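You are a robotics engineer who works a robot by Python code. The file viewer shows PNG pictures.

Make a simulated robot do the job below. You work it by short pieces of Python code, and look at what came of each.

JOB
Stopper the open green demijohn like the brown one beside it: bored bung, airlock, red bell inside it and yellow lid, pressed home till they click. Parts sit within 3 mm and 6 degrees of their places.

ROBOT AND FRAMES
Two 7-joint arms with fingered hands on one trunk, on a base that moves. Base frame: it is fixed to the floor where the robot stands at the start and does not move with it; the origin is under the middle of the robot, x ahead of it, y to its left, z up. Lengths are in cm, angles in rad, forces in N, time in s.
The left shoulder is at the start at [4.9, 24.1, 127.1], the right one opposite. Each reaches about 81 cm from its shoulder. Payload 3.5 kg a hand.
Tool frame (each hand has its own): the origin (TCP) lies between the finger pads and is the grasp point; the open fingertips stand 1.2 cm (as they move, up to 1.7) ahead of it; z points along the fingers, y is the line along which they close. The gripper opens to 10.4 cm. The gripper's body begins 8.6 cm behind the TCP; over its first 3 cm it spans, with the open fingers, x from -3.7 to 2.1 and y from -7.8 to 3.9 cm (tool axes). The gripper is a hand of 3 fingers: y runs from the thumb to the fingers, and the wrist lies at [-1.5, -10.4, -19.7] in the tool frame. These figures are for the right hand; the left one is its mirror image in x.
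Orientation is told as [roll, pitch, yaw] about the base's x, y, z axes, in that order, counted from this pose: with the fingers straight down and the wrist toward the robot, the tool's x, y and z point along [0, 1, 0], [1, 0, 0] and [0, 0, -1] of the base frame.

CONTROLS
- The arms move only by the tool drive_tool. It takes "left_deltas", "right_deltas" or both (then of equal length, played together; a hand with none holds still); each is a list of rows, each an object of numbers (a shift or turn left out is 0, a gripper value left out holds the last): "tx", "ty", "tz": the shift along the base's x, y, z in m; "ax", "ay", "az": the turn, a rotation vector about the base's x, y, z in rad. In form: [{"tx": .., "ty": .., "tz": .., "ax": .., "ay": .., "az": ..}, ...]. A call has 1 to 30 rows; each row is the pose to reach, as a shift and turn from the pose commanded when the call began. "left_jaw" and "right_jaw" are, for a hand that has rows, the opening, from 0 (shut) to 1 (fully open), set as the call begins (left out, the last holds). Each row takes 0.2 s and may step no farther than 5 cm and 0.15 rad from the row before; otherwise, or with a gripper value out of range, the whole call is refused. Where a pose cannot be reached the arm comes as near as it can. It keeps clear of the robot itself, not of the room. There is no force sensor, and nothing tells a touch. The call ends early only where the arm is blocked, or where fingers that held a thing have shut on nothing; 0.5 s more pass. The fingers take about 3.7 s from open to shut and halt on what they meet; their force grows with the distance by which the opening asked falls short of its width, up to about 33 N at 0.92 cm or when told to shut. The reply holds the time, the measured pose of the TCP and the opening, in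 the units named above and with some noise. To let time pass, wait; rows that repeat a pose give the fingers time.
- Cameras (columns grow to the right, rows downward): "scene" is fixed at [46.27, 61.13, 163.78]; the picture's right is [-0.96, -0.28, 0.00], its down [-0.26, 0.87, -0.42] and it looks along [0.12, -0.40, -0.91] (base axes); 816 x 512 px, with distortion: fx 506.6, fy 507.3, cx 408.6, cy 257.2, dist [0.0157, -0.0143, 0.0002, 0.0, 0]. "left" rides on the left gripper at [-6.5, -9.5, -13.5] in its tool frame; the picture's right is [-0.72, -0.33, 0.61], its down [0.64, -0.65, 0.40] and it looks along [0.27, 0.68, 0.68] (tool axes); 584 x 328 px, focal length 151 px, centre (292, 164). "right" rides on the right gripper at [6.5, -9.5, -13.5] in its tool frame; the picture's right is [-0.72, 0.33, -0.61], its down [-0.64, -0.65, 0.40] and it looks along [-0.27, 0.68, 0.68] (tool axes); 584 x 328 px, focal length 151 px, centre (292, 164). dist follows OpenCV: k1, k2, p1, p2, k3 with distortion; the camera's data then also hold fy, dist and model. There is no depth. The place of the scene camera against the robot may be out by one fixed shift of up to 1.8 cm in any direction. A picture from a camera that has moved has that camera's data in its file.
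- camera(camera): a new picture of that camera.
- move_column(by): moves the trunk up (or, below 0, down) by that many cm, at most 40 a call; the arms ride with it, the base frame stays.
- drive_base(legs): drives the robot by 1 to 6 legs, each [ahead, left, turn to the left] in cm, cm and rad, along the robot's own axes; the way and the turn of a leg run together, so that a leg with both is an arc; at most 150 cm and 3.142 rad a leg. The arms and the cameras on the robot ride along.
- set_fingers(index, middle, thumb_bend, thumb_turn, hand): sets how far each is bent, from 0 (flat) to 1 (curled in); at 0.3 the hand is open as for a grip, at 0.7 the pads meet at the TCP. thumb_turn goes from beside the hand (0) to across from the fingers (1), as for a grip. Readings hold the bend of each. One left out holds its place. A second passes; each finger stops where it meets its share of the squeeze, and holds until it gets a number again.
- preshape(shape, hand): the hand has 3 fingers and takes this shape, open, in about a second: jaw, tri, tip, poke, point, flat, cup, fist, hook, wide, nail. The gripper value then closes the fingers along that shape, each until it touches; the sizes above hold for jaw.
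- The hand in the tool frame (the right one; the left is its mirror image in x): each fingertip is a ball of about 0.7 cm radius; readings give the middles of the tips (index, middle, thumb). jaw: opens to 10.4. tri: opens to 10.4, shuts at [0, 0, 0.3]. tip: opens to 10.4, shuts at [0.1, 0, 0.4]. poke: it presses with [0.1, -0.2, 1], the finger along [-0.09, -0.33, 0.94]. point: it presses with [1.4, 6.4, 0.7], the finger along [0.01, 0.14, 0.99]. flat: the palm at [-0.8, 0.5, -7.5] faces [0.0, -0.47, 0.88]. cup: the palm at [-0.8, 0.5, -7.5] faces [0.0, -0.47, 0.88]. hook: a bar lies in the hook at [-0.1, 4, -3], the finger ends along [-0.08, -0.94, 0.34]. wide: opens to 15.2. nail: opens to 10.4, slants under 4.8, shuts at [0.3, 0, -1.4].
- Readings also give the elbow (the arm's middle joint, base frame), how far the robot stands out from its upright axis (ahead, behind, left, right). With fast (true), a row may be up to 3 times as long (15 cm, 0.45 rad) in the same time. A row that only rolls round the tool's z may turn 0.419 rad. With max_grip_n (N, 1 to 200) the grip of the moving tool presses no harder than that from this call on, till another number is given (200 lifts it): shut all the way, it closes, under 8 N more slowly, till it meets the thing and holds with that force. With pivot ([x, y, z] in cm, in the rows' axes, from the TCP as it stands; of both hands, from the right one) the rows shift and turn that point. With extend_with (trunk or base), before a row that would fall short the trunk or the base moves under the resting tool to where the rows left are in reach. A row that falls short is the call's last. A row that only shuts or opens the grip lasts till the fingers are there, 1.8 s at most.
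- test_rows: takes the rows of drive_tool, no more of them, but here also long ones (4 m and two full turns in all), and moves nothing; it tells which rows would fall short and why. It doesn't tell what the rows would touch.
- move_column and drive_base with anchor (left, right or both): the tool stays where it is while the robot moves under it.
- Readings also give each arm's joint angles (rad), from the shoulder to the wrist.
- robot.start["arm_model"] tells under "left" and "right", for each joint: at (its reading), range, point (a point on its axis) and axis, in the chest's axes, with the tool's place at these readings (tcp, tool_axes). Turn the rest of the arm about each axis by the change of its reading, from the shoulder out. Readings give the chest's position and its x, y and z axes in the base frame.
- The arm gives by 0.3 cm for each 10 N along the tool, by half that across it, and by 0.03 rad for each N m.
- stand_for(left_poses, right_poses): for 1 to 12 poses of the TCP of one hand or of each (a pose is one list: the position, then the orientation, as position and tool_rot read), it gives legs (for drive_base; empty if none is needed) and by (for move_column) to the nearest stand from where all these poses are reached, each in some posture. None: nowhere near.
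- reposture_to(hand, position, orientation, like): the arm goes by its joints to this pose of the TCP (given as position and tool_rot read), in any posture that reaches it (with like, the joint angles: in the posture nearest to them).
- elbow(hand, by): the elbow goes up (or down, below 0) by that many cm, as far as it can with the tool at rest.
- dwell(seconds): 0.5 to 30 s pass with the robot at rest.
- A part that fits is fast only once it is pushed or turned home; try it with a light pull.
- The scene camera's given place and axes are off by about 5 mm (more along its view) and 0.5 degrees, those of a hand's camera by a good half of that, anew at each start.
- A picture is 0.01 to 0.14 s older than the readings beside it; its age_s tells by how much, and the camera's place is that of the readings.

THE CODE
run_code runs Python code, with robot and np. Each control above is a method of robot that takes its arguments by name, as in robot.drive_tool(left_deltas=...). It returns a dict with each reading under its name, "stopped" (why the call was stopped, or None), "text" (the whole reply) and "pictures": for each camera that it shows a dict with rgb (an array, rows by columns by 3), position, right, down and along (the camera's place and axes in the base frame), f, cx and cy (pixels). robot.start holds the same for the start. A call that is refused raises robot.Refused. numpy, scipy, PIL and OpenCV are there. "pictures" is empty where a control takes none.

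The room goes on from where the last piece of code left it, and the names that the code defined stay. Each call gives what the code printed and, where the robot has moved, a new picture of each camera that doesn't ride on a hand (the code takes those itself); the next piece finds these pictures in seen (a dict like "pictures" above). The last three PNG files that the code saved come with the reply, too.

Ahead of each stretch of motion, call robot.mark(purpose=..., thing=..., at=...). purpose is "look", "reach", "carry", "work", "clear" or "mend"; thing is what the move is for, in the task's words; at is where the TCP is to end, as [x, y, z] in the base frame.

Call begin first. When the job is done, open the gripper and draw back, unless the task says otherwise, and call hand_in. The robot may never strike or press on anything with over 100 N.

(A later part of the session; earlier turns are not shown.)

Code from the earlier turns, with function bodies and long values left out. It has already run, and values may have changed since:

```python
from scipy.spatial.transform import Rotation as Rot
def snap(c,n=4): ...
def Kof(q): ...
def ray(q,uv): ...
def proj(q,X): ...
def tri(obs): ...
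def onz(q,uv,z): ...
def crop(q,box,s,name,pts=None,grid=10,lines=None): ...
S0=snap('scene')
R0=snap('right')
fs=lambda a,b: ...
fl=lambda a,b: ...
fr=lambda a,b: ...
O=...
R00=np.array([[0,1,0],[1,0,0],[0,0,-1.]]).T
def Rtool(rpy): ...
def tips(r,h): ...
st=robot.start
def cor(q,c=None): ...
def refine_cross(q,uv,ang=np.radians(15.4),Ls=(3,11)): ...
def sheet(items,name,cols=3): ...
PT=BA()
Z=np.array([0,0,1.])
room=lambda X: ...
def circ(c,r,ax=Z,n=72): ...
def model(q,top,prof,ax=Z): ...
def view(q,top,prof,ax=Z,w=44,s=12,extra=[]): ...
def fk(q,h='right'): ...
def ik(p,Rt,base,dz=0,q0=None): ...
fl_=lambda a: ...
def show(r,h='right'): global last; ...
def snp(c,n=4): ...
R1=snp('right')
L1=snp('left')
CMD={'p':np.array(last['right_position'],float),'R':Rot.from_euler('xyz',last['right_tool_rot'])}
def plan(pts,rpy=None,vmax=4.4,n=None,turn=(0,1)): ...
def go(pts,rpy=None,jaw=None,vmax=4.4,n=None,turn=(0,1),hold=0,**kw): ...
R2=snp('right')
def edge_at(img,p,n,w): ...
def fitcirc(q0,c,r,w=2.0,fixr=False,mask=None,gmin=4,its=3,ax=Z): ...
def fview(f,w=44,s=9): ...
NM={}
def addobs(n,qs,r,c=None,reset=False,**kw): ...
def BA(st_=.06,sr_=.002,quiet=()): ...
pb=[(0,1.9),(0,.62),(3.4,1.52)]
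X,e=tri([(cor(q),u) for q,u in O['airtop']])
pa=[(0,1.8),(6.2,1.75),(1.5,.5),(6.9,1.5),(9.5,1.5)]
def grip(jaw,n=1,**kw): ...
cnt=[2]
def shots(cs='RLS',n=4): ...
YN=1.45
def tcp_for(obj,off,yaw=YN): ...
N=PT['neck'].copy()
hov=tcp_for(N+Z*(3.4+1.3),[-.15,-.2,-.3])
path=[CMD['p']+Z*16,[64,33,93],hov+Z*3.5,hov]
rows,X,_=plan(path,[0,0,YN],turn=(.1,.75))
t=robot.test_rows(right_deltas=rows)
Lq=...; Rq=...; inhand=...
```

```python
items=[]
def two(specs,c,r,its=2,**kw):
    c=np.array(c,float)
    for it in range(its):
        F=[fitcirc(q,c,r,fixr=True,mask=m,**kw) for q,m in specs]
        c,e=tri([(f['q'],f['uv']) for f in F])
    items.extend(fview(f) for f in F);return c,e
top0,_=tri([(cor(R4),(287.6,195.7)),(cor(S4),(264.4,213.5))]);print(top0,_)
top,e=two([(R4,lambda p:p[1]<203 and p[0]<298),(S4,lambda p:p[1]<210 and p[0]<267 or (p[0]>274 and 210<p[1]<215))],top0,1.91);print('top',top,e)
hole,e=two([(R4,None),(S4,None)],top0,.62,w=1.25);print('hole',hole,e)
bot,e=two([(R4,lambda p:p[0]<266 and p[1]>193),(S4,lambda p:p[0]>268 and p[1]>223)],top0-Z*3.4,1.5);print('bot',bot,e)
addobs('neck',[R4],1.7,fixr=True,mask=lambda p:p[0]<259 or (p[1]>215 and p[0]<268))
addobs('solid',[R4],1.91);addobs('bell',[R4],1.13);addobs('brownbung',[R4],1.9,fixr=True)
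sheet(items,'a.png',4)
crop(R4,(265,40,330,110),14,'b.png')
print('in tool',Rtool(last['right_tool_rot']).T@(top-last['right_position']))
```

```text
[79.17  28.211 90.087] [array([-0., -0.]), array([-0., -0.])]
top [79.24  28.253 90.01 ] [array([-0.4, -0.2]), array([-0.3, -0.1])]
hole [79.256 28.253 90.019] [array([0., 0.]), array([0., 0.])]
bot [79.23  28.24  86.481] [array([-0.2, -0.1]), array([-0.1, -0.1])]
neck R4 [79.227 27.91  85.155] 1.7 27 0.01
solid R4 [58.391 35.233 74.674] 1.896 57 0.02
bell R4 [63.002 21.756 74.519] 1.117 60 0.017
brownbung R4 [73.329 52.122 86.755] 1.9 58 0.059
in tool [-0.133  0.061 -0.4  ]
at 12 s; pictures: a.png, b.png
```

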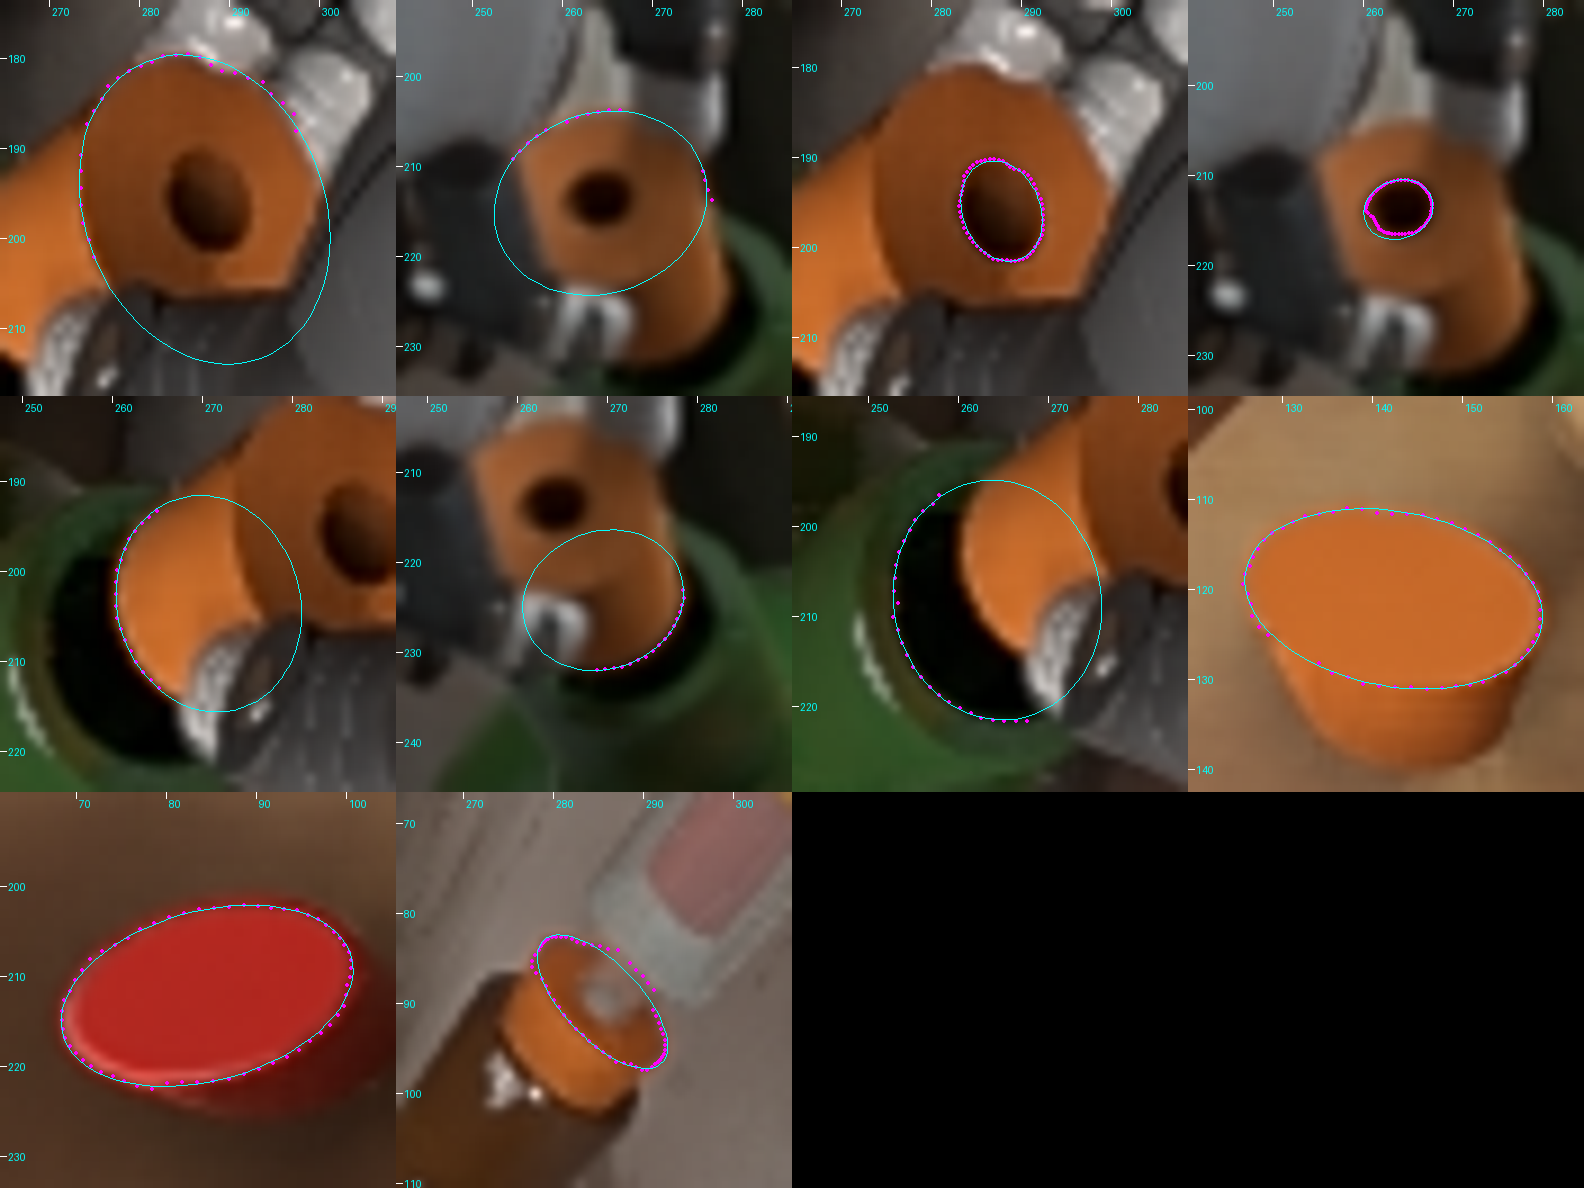

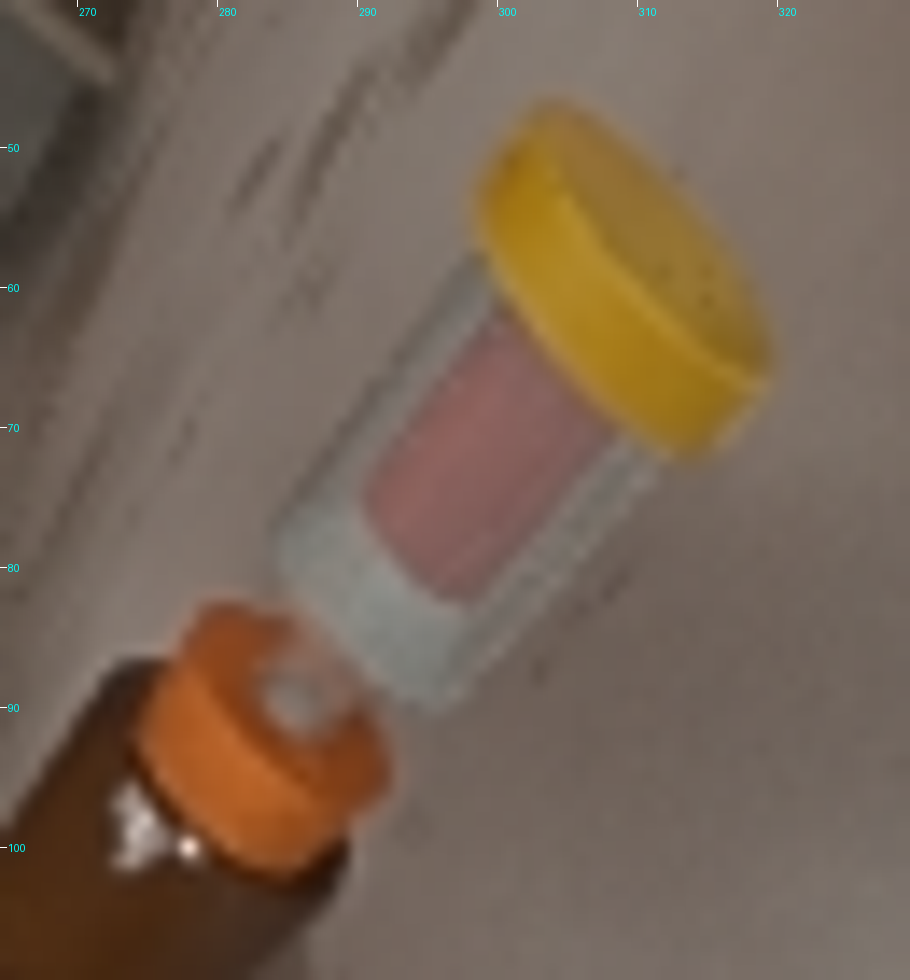

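```python
N,e=tri([(cor(q),u) for q,u in O['neck'] if q is R4 or q is S0]);print(N,e)
d=np.r_[N[:2]-(79.24,28.25),0]
p0=CMD['p'].copy()
r=go([p0+d-Z*.3,p0+d-Z*1.2,p0+d-Z*3.2],n=6)
Rq,Sq=shots('RS')
def bungpose(Rq,Sq,g):
    global items
    items=[]
    hole,e=two([(Rq,None),(Sq,None)],g,.62,w=1.5);print('hole',hole,e,'rel neck',hole-N,'in tool',Rtool(last['right_tool_rot']).T@(hole-last['right_position']))
    sheet([view(cor(q),hole,[(0,1.91),(0,.62)],w=70,s=10,extra=model(cor(q),N,[(0,1.7),(0,2.35)])) for q in(Rq,Sq)],'a.png');return hole
h=bungpose(Rq,Sq,inhand([-.13,.06,-.4]))
```

```text
[79.287 27.969 85.02 ] [array([0., 0.]), array([0., 0.])]
stopped None t 13.7 pos [79.02, 28.09, 86.41] rot [0.001, -0.002, 1.445] open 2.48
 tips [[0.49, 1.89, 0.44], [-1.25, 1.96, 0.4], [-0.08, -2.31, 0.29]] bend [0.61, 0.61, 0.58, 1.0] 
 q [1.145, 0.845, -1.454, 1.227, 1.881, -0.733, -0.93] elbow [60.13, 0.26, 116.48] base [19.51, 30.41, 0.437] chest [21.85, 31.67, 127.19]
 rows 6 meas-cmd [-0.13  0.11  0.05] [ 0.002  0.001 -0.005]
shots 5
hole [79.377 27.972 86.879] [array([-0.1, -0.1]), array([-0.1, -0. ])] rel neck [0.091 0.004 1.86 ] in tool [-0.369 -0.071 -0.47 ]
at 14 s; pictures: scene, a.png
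```

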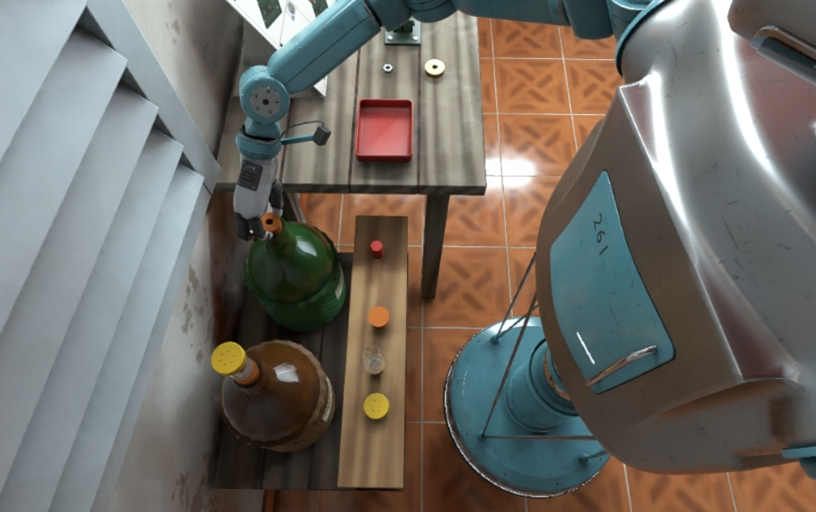

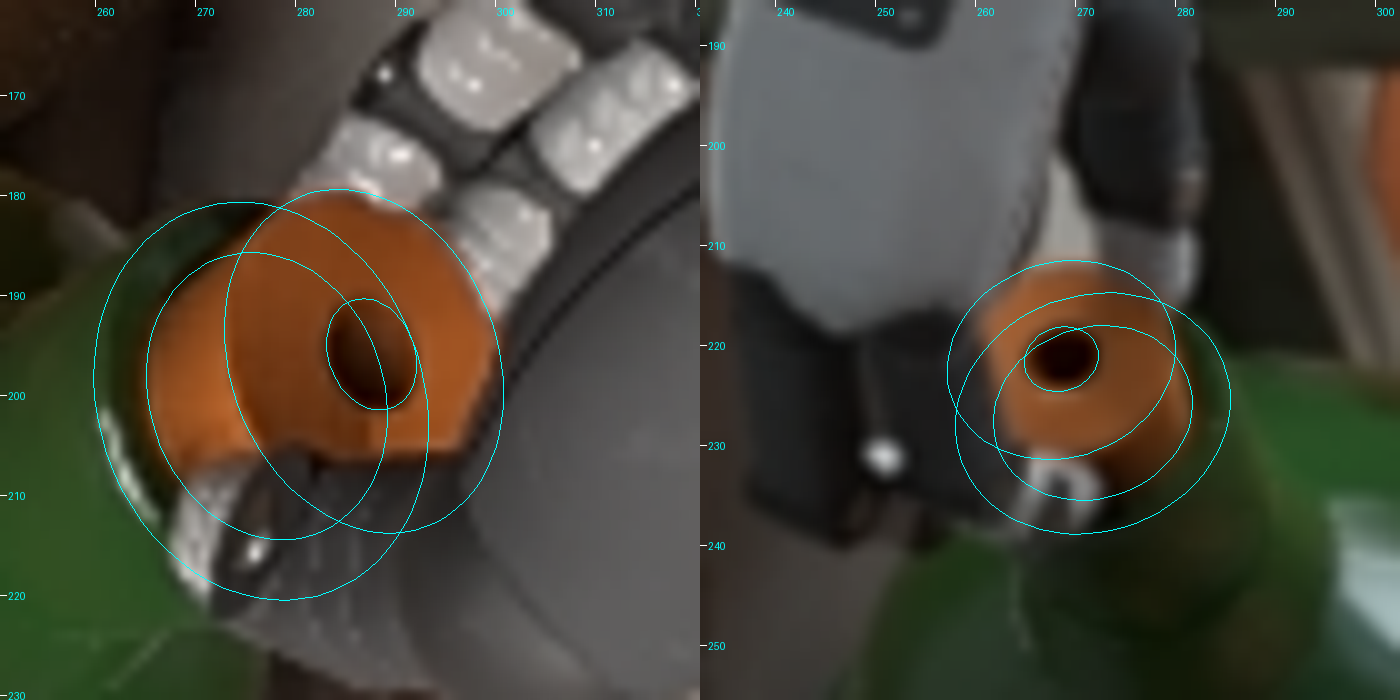

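```python
Mc=lambda q:np.stack([q['right'],q['down'],q['along']],1)
R0['r']=st
CT=Rot.from_matrix([Rtool(q['r']['right_tool_rot']).T@Mc(q) for q in(R0,R1,R2,R3,R4,R5)]).mean().as_matrix()
def tcpc(q):
    Rt=Rot.from_matrix(Mc(q)@CT.T).as_matrix();return q['position']-Rt@np.array([6.5,-9.5,-13.5]),Rt
for q in(R0,R1,R2,R3,R4,R5):
    p,Rt=tcpc(q);print(p,p-q['r']['right_position'],Rot.from_matrix(Rt@R00.T).as_euler('xyz'))
print(CMD['p'])
robot.mark(purpose='work',thing='bored bung',at=fl_(CMD['p']-Z*.3))
r=go([CMD['p']+[-.05,0,-.7]],n=3)
Rq,Sq=shots('RS');print('tcp',tcpc(Rq)[0],tcpc(Rq)[0]-CMD['p'])
h=bungpose(Rq,Sq,h-Z*.3)
```

```text
[ 49.452   4.407 109.747] [-0.148 -0.033  0.137] [-0.001 -0.001  0.001]
[ 62.309  55.338 109.618] [-0.011  0.128  0.018] [-0.001  0.001  0.431]
[53.819 57.027 78.535] [0.009 0.077 0.045] [-0.003  0.     0.597]
[53.595 56.953 74.437] [-0.145  0.123 -0.013] [-0.002  0.003  0.597]
[79.037 28.439 89.536] [-0.063  0.229 -0.074] [ 0.002 -0.002  1.445]
[79.161 28.149 86.42 ] [0.141 0.059 0.01 ] [ 0.    -0.002  1.446]
[79.145 27.983 86.355]
stopped None t 14.6 pos [79.15, 27.86, 86.05] rot [-0.001, -0.004, 1.445] open 2.53
 tips [[0.49, 1.89, 0.44], [-1.24, 1.86, 0.38], [-0.08, -2.31, 0.29]] bend [0.61, 0.61, 0.58, 1.0] 
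 q [1.136, 0.841, -1.45, 1.222, 1.881, -0.728, -0.935] elbow [60.05, -0.09, 116.27] base [19.51, 30.41, 0.437] chest [21.78, 31.63, 127.09]
 rows 3 meas-cmd [ 0.05 -0.12  0.39] [ 0.004 -0.001 -0.005]
shots 6
tcp [79.046 28.19  86.183] [-0.049  0.207  0.527]
hole [79.276 28.011 86.711] [array([0.1, 0. ]), array([0.1, 0. ])] rel neck [-0.011  0.042  1.692] in tool [-0.107  0.168 -0.66 ]
at 15 s; pictures: scene, a.png
```

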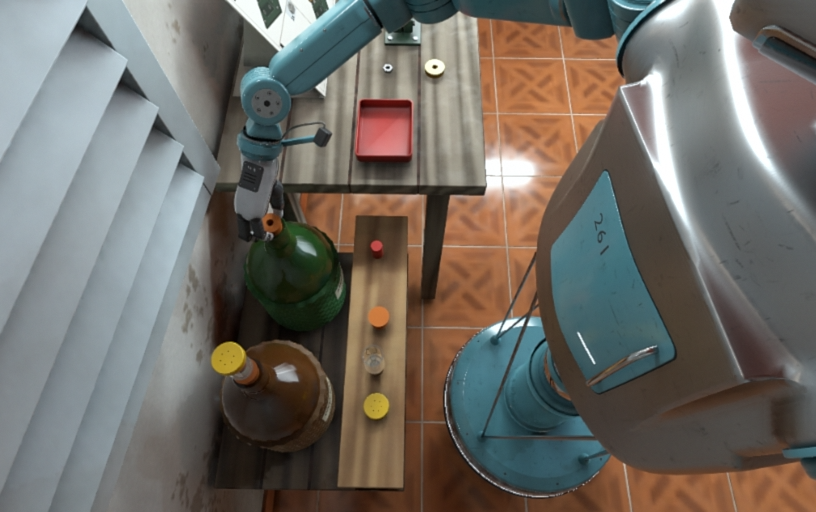

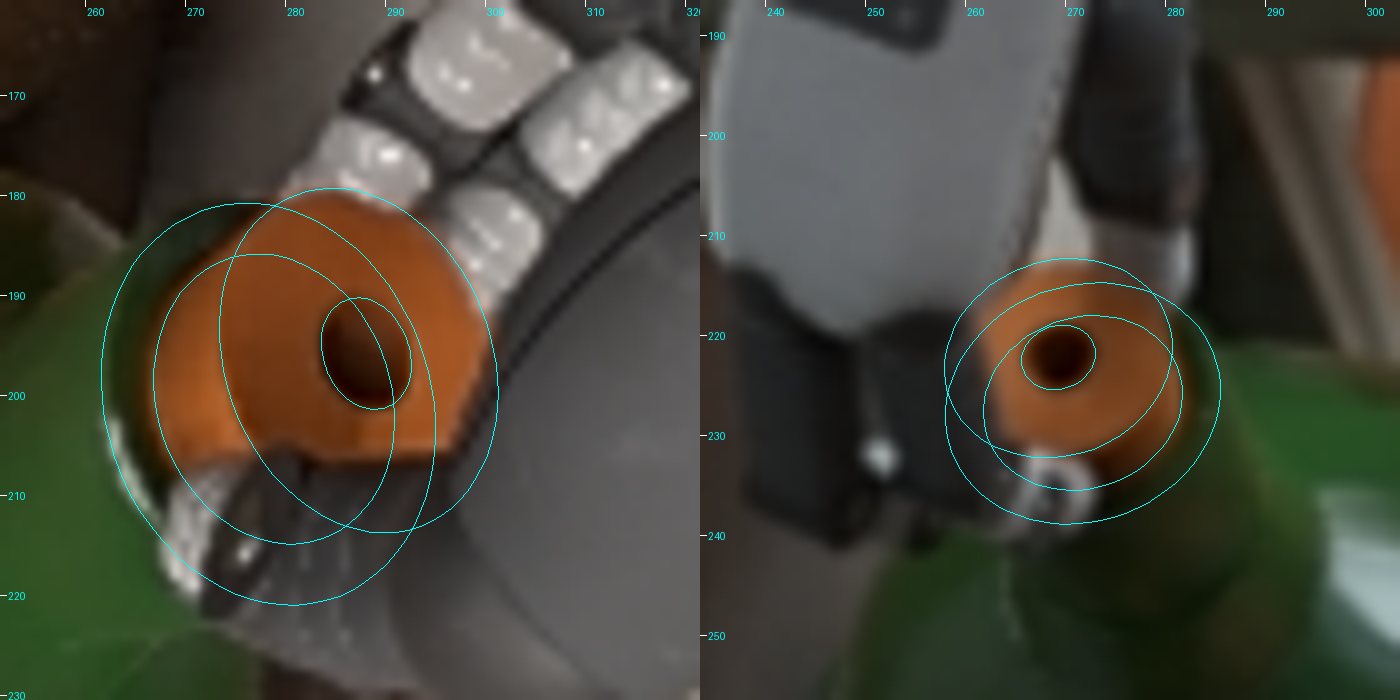

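```python
def onaxis(q,uv,xy):
    o,d=ray(q,uv);t=(np.array(xy[:2])-o[:2])@d[:2]/(d[:2]@d[:2]);return o+t*d
def holez(Sq):
    f=fitcirc(Sq,h,.58,w=1.5);return onaxis(f['q'],f['uv'],N),f['uv']
print(holez(S5),holez(S6))
r=go([CMD['p']+[0,0,-.55]],n=3)
Rq,Sq=shots('RS');print('tcp',tcpc(Rq)[0],tcpc(Rq)[0]-CMD['p'])
h=bungpose(Rq,Sq,h);print(holez(Sq))
```

```text
(array([79.305, 27.987, 87.001]), array([268.823, 221.245])) (array([79.288, 27.97 , 86.688]), array([269.412, 222.074]))
stopped None t 15.4 pos [79.05, 28.11, 86.09] rot [-0.001, -0.007, 1.443] open 2.59
 tips [[0.49, 1.84, 0.46], [-1.22, 1.76, 0.31], [-0.14, -2.39, 0.29]] bend [0.62, 0.62, 0.58, 1.0] 
 q [1.131, 0.836, -1.443, 1.215, 1.885, -0.726, -0.942] elbow [60.12, 0.32, 116.08] base [19.51, 30.4, 0.437] chest [21.59, 31.76, 127.14]
 rows 3 meas-cmd [-0.05  0.13  0.98] [ 0.007 -0.002 -0.007]
shots 7
tcp [79.115 28.34  86.099] [0.02  0.357 0.994]
hole [79.275 28.032 86.748] [array([0.1, 0. ]), array([0.1, 0. ])] rel neck [-0.011  0.063  1.729] in tool [-0.234 -0.044 -0.658]
(array([79.293, 27.975, 86.689]), array([269.377, 222.086]))
at 15 s; pictures: scene, a.png
```

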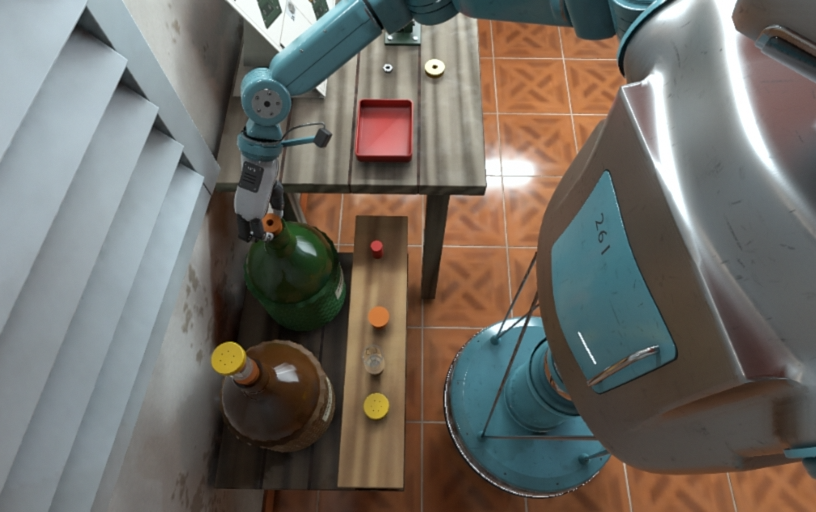

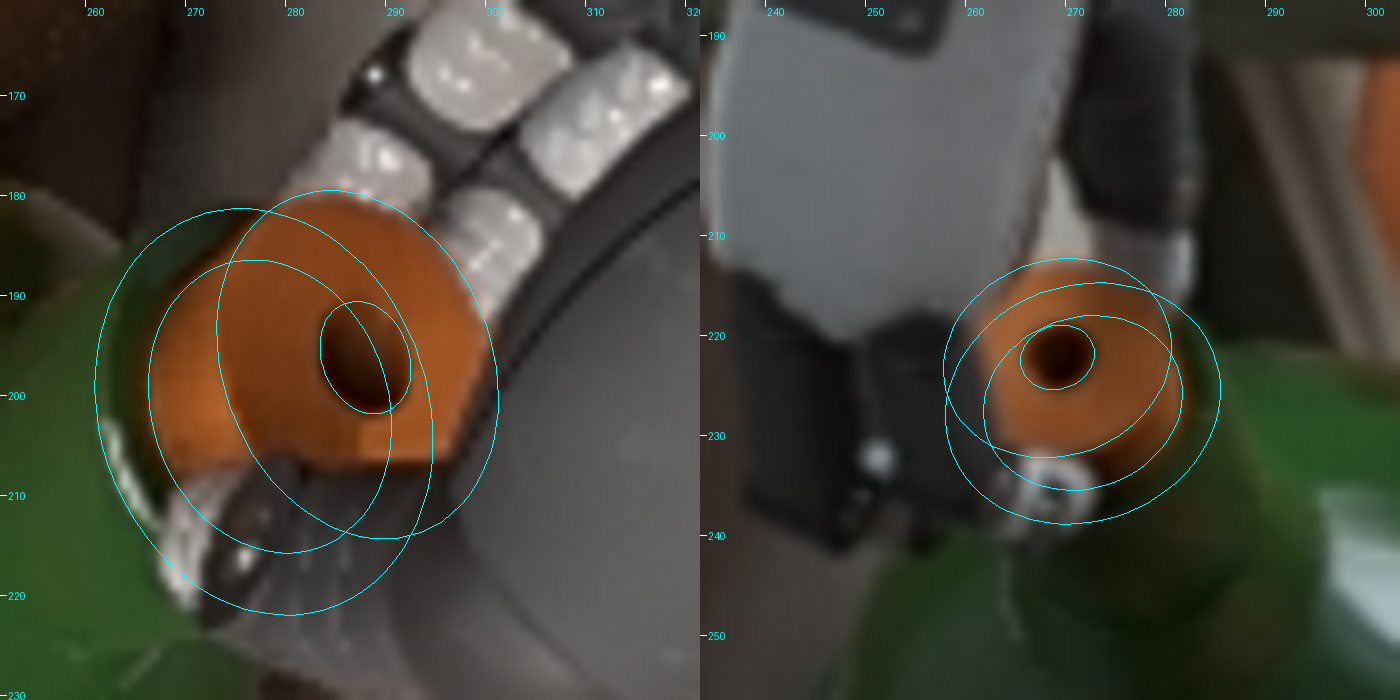

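```python
r=go([np.r_[CMD['p'][:2],86.42]],n=4)
Rq,Sq=shots('RS');print('tcp',tcpc(Rq)[0],tcpc(Rq)[0]-CMD['p'])
h=bungpose(Rq,Sq,h);print(holez(Sq))
```

```text
stopped None t 16.4 pos [79.2, 28.03, 86.27] rot [0.0, 0.0, 1.446] open 2.52
 tips [[0.52, 1.99, 0.42], [-1.28, 1.86, 0.43], [-0.14, -2.39, 0.29]] bend [0.61, 0.61, 0.58, 1.0] 
 q [1.138, 0.845, -1.447, 1.23, 1.869, -0.733, -0.922] elbow [60.02, -0.01, 116.28] base [19.52, 30.41, 0.437] chest [21.89, 31.66, 127.17]
 rows 4 meas-cmd [ 0.1   0.05 -0.15] [ 0.     0.    -0.004]
shots 8
tcp [79.123 28.168 86.118] [ 0.028  0.185 -0.302]
hole [79.342 27.948 86.6  ] [array([-0., -0.]), array([-0., -0.])] rel neck [ 0.056 -0.021  1.581] in tool [-0.151 -0.064 -0.33 ]
(array([79.286, 27.968, 86.68 ]), array([269.442, 222.086]))
at 16 s; pictures: scene, a.png
```

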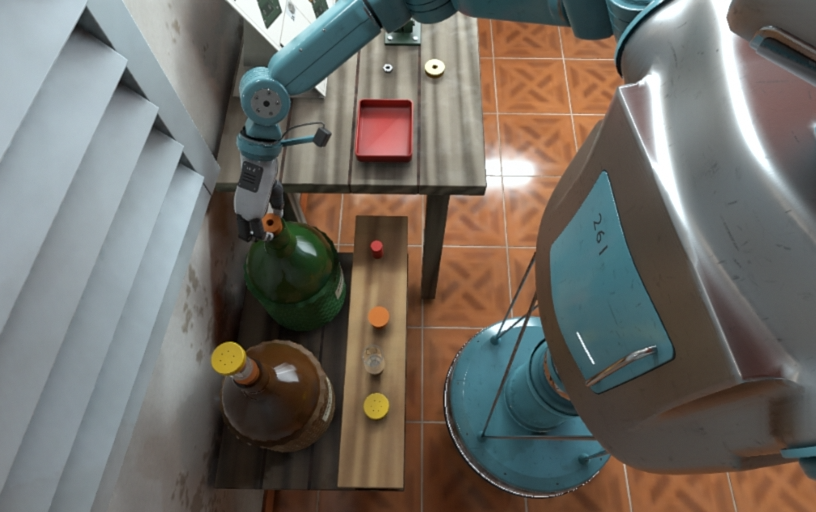

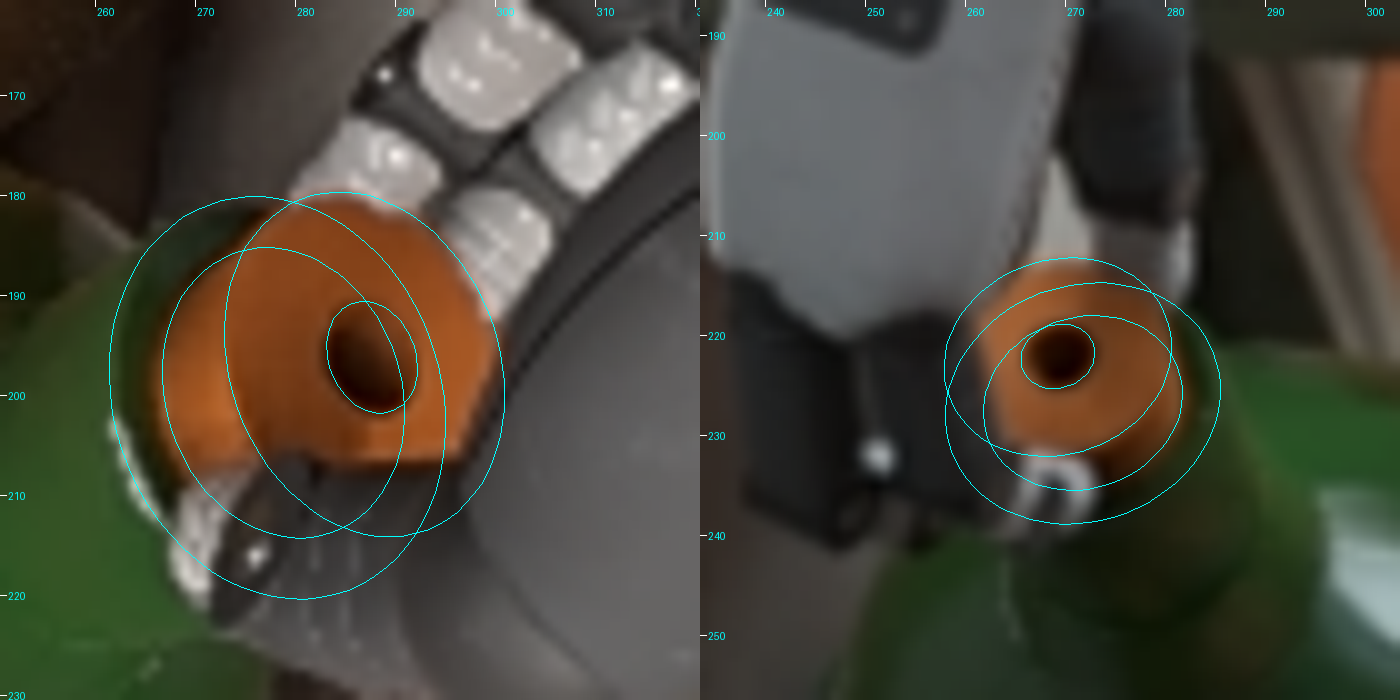

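```python
H=np.array([79.29,27.98,86.69])
A=PT['airtop'].copy();YA=1.15
hov=tcp_for(A+Z*2.6,[-.2,0,0],YA)
path=[CMD['p']+Z*6,hov+Z*8+[4,-3,0],hov+Z*3,hov]
rows,X,_=plan(path[:-1]+[hov-Z*5.2],[0,0,YA],turn=(.25,.8));print(X.round(1))
t=robot.test_rows(right_deltas=rows);print(t['text'])
if 'every row' in t['text']:
    robot.mark(purpose='clear',thing='bored bung',at=fl_(CMD['p']))
    grip(5.6)
    Rq,Sq=shots('RS')
    robot.mark(purpose='reach',thing='airlock',at=fl_(hov-Z*5.2))
    r=go(path,[0,0,YA],turn=(.25,.85))
    Rq,Lq,Sq=shots(n=6);print('tcp',tcpc(Rq)[0]-CMD['p'])
    sheet([view(cor(Rq),A,pa,w=72,s=10),view(cor(Lq),A,pa,w=72,s=10),view(cor(R4),A,pa,w=72,s=10),view(cor(Sq),H,[(0,1.91),(0,.62),(1.65,2.35)],w=45,s=16)],'a.png',2)
```

```text
[[79.  28.  87.3]
 [78.  28.7 89.7]
 [74.7 30.9 91.6]
 [71.1 33.3 92. ]
 [67.5 35.8 91.8]
 [63.8 38.2 91.3]
 [60.3 40.6 90.3]
 [57.5 42.6 87.7]
 [56.5 43.4 83.7]
 [56.3 43.6 80.6]
 [56.2 43.6 78.8]
 [56.2 43.6 78.2]]
every row is in reach
right fingertips at the last pose, as now bent (base frame): [[56.5, 45.5, 77.9], [58.1, 44.8, 77.9], [55.3, 41.3, 78.0]]
stopped None t 17.8 pos [79.12, 28.03, 86.48] rot [-0.001, -0.002, 1.446] open 5.42
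 tips [[0.57, 3.52, 0.48], [-1.13, 3.51, 0.4], [-0.02, -3.61, 0.24]] bend [0.49, 0.48, 0.5, 1.0] 
 q [1.14, 0.845, -1.445, 1.232, 1.871, -0.735, -0.922] elbow [60.0, 0.15, 116.45] base [19.52, 30.41, 0.437] chest [21.86, 31.64, 127.19]
 meas-cmd [0.02 0.05 0.06]
shots 9
stopped None t 20.5 pos [56.19, 43.42, 83.52] rot [0.002, -0.001, 1.152] open 5.42
 tips [[0.57, 3.52, 0.48], [-1.13, 3.51, 0.4], [-0.02, -3.61, 0.24]] bend [0.49, 0.48, 0.5, 1.0] 
 q [0.96, 0.578, -1.6, 1.909, 0.391, -0.93, 0.883] elbow [57.97, 6.53, 110.18] base [19.51, 30.41, 0.437] chest [21.86, 31.64, 127.18]
 rows 11 meas-cmd [-0.02 -0.17  0.11] [0.002 0.001 0.002]
shots 10
tcp [-0.091 -0.041  0.165]
at 20 s; pictures: scene, a.png
```

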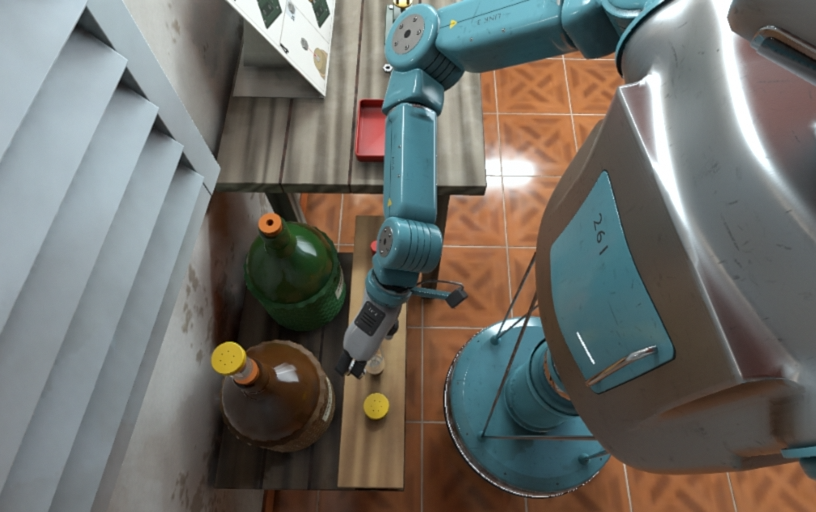

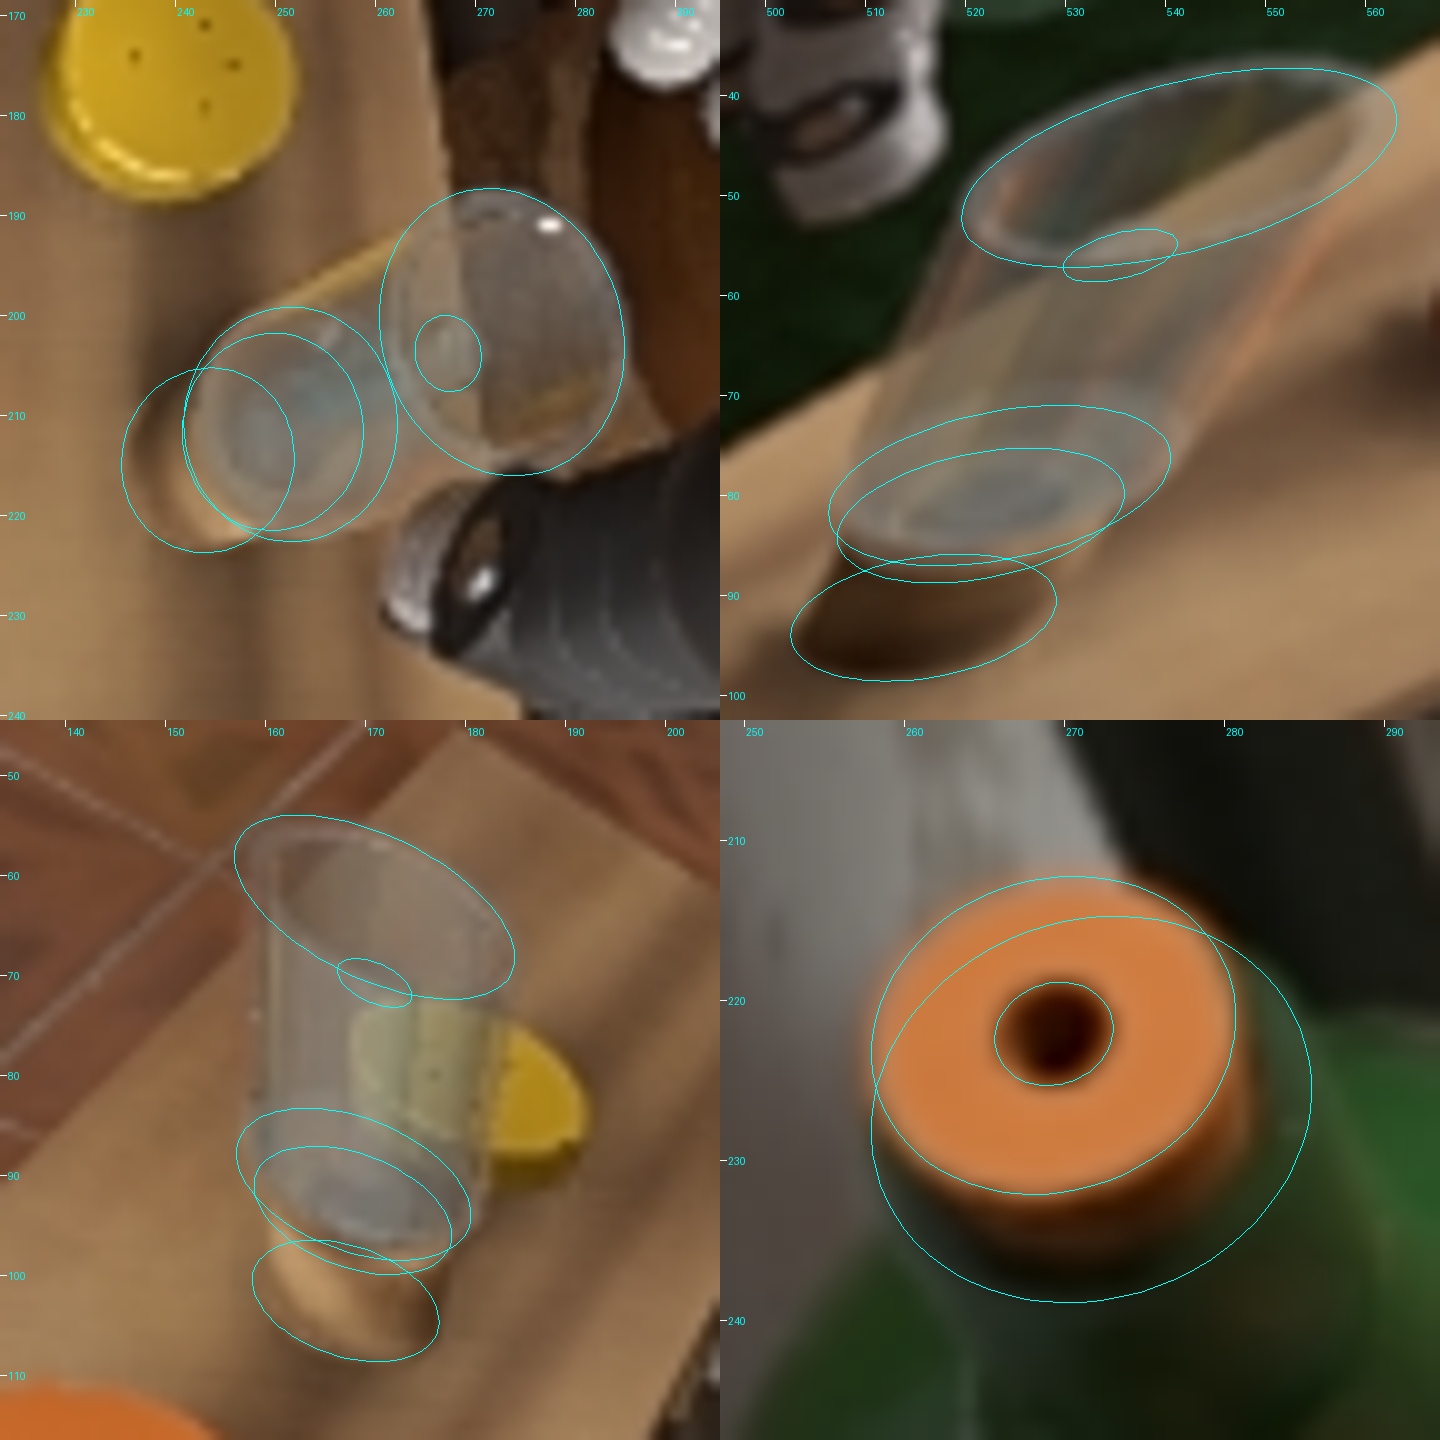

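```python
f=fitcirc(S10,H,1.91);print(f['c'],f['r'])
A=np.array([56.45,43.5,80.85])
r=go([tcp_for(A-Z*2.4,[-.2,0,0],YA)],n=4)
r=grip(0,max_grip_n=20)
Rq,Lq,Sq=shots(n=6);print('tcp',tcpc(Rq)[0]-CMD['p'])
pa=[(0,1.8),(5.9,1.78),(1.3,.55)]
sheet([view(cor(Rq),A,pa,w=80,s=10),view(cor(Lq),A,pa,w=80,s=10)],'a.png',2)
```

```text
[79.273 28.013 86.69 ] 1.917046535183058
stopped None t 21.7 pos [56.33, 43.53, 78.57] rot [0.0, -0.001, 1.152] open 5.42
 tips [[0.57, 3.52, 0.48], [-1.13, 3.51, 0.4], [-0.02, -3.61, 0.24]] bend [0.49, 0.48, 0.5, 1.0] 
 q [0.873, 0.531, -1.609, 1.751, 0.311, -0.813, 0.876] elbow [56.77, 7.31, 107.42] base [19.52, 30.41, 0.437] chest [21.86, 31.65, 127.18]
 rows 4 meas-cmd [ 0.06 -0.05  0.12] [ 0.001 -0.     0.002]
stopped None t 23.6 pos [56.37, 43.5, 78.56] rot [0.0, -0.001, 1.152] open 2.52
 tips [[0.67, 1.84, 0.38], [-1.07, 1.92, 0.42], [0.05, -2.31, 0.33]] bend [0.61, 0.6, 0.58, 1.0] 
 q [0.873, 0.532, -1.609, 1.751, 0.309, -0.813, 0.876] elbow [56.77, 7.31, 107.42] base [19.52, 30.41, 0.437] chest [21.87, 31.65, 127.18]
 meas-cmd [ 0.1  -0.08  0.11]
shots 11
tcp [-0.085  0.032  0.136]
at 24 s; pictures: scene, a.png
```

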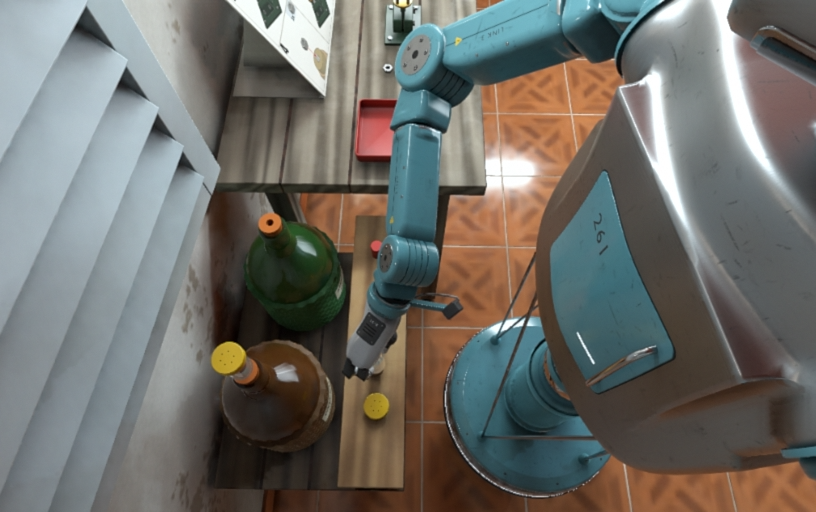

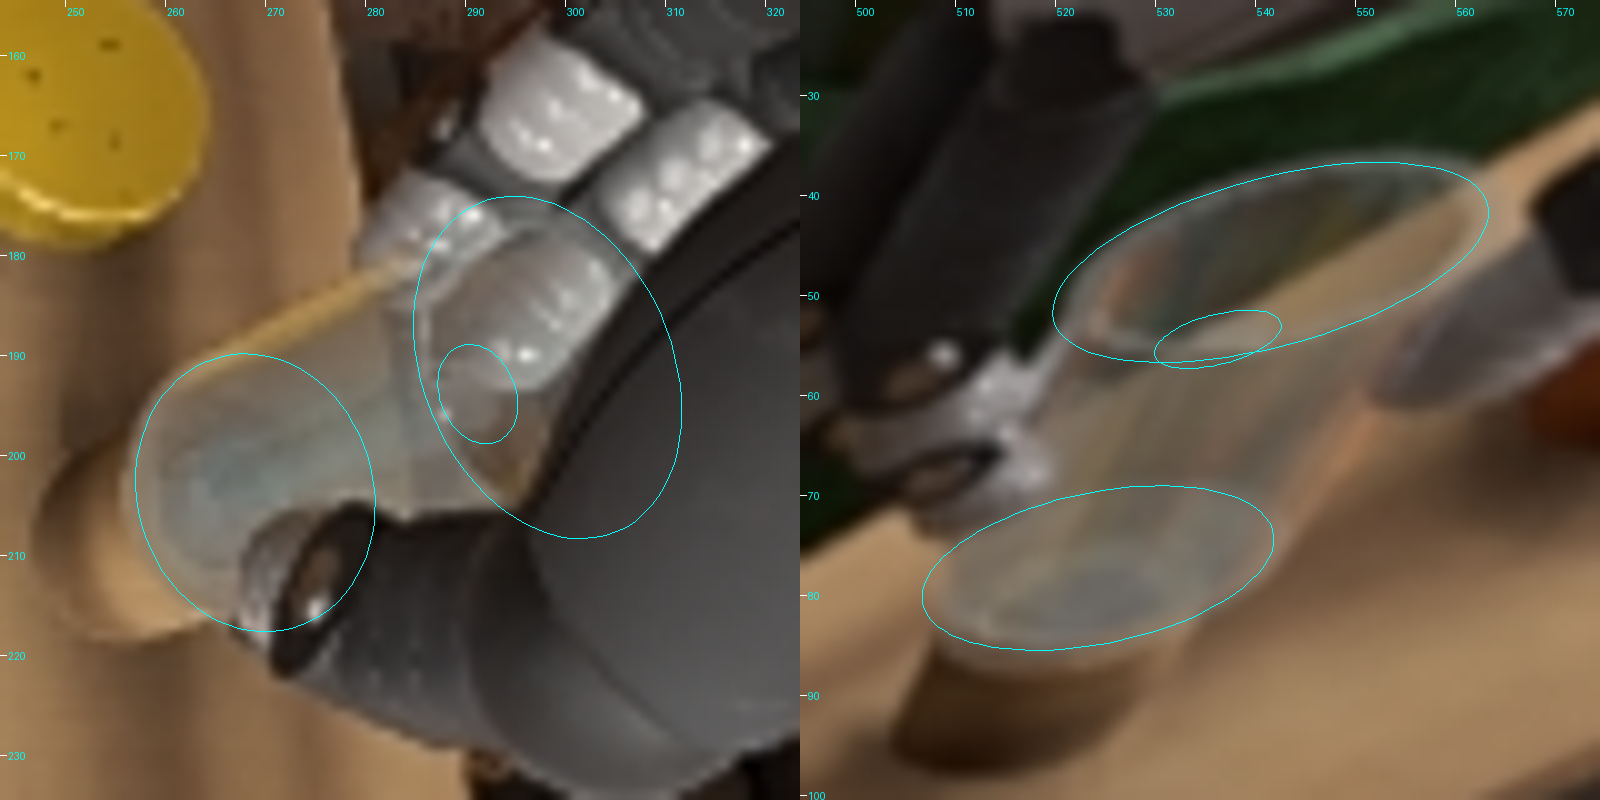

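```python
robot.mark(purpose='carry',thing='airlock',at=fl_(tcp_for(H+Z*5.6,[-.2,0,0])))
r=go([CMD['p']+Z*5],n=4)
Rq,Lq,Sq=shots(n=8);print('tcp',tcpc(Rq)[0]-CMD['p'])
pa=[(0,1.8),(5.9,1.78),(1.3,.55),(9.5,.5)]
sheet([view(cor(Rq),A+Z*5,pa,w=80,s=10),view(cor(Lq),A+Z*5,pa,w=100,s=8)]+[view(cor(Rq),A+Z*5,pa,w=80,s=10)[:3],view(cor(Lq),A+Z*5,pa,w=100,s=8)[:3]],'a.png',2)
```

```text
stopped None t 24.6 pos [56.29, 43.56, 83.49] rot [0.002, -0.001, 1.152] open 2.48
 tips [[0.67, 1.84, 0.38], [-1.07, 1.92, 0.42], [0.05, -2.31, 0.33]] bend [0.61, 0.6, 0.58, 1.0] 
 q [0.96, 0.574, -1.6, 1.906, 0.389, -0.929, 0.885] elbow [58.25, 6.42, 109.84] base [19.52, 30.41, 0.437] chest [21.87, 31.66, 127.16]
 rows 4 meas-cmd [ 0.02 -0.02  0.04] [0.002 0.001 0.002]
shots 12
tcp [-0.143  0.126  0.133]
at 25 s; pictures: scene, a.png
```

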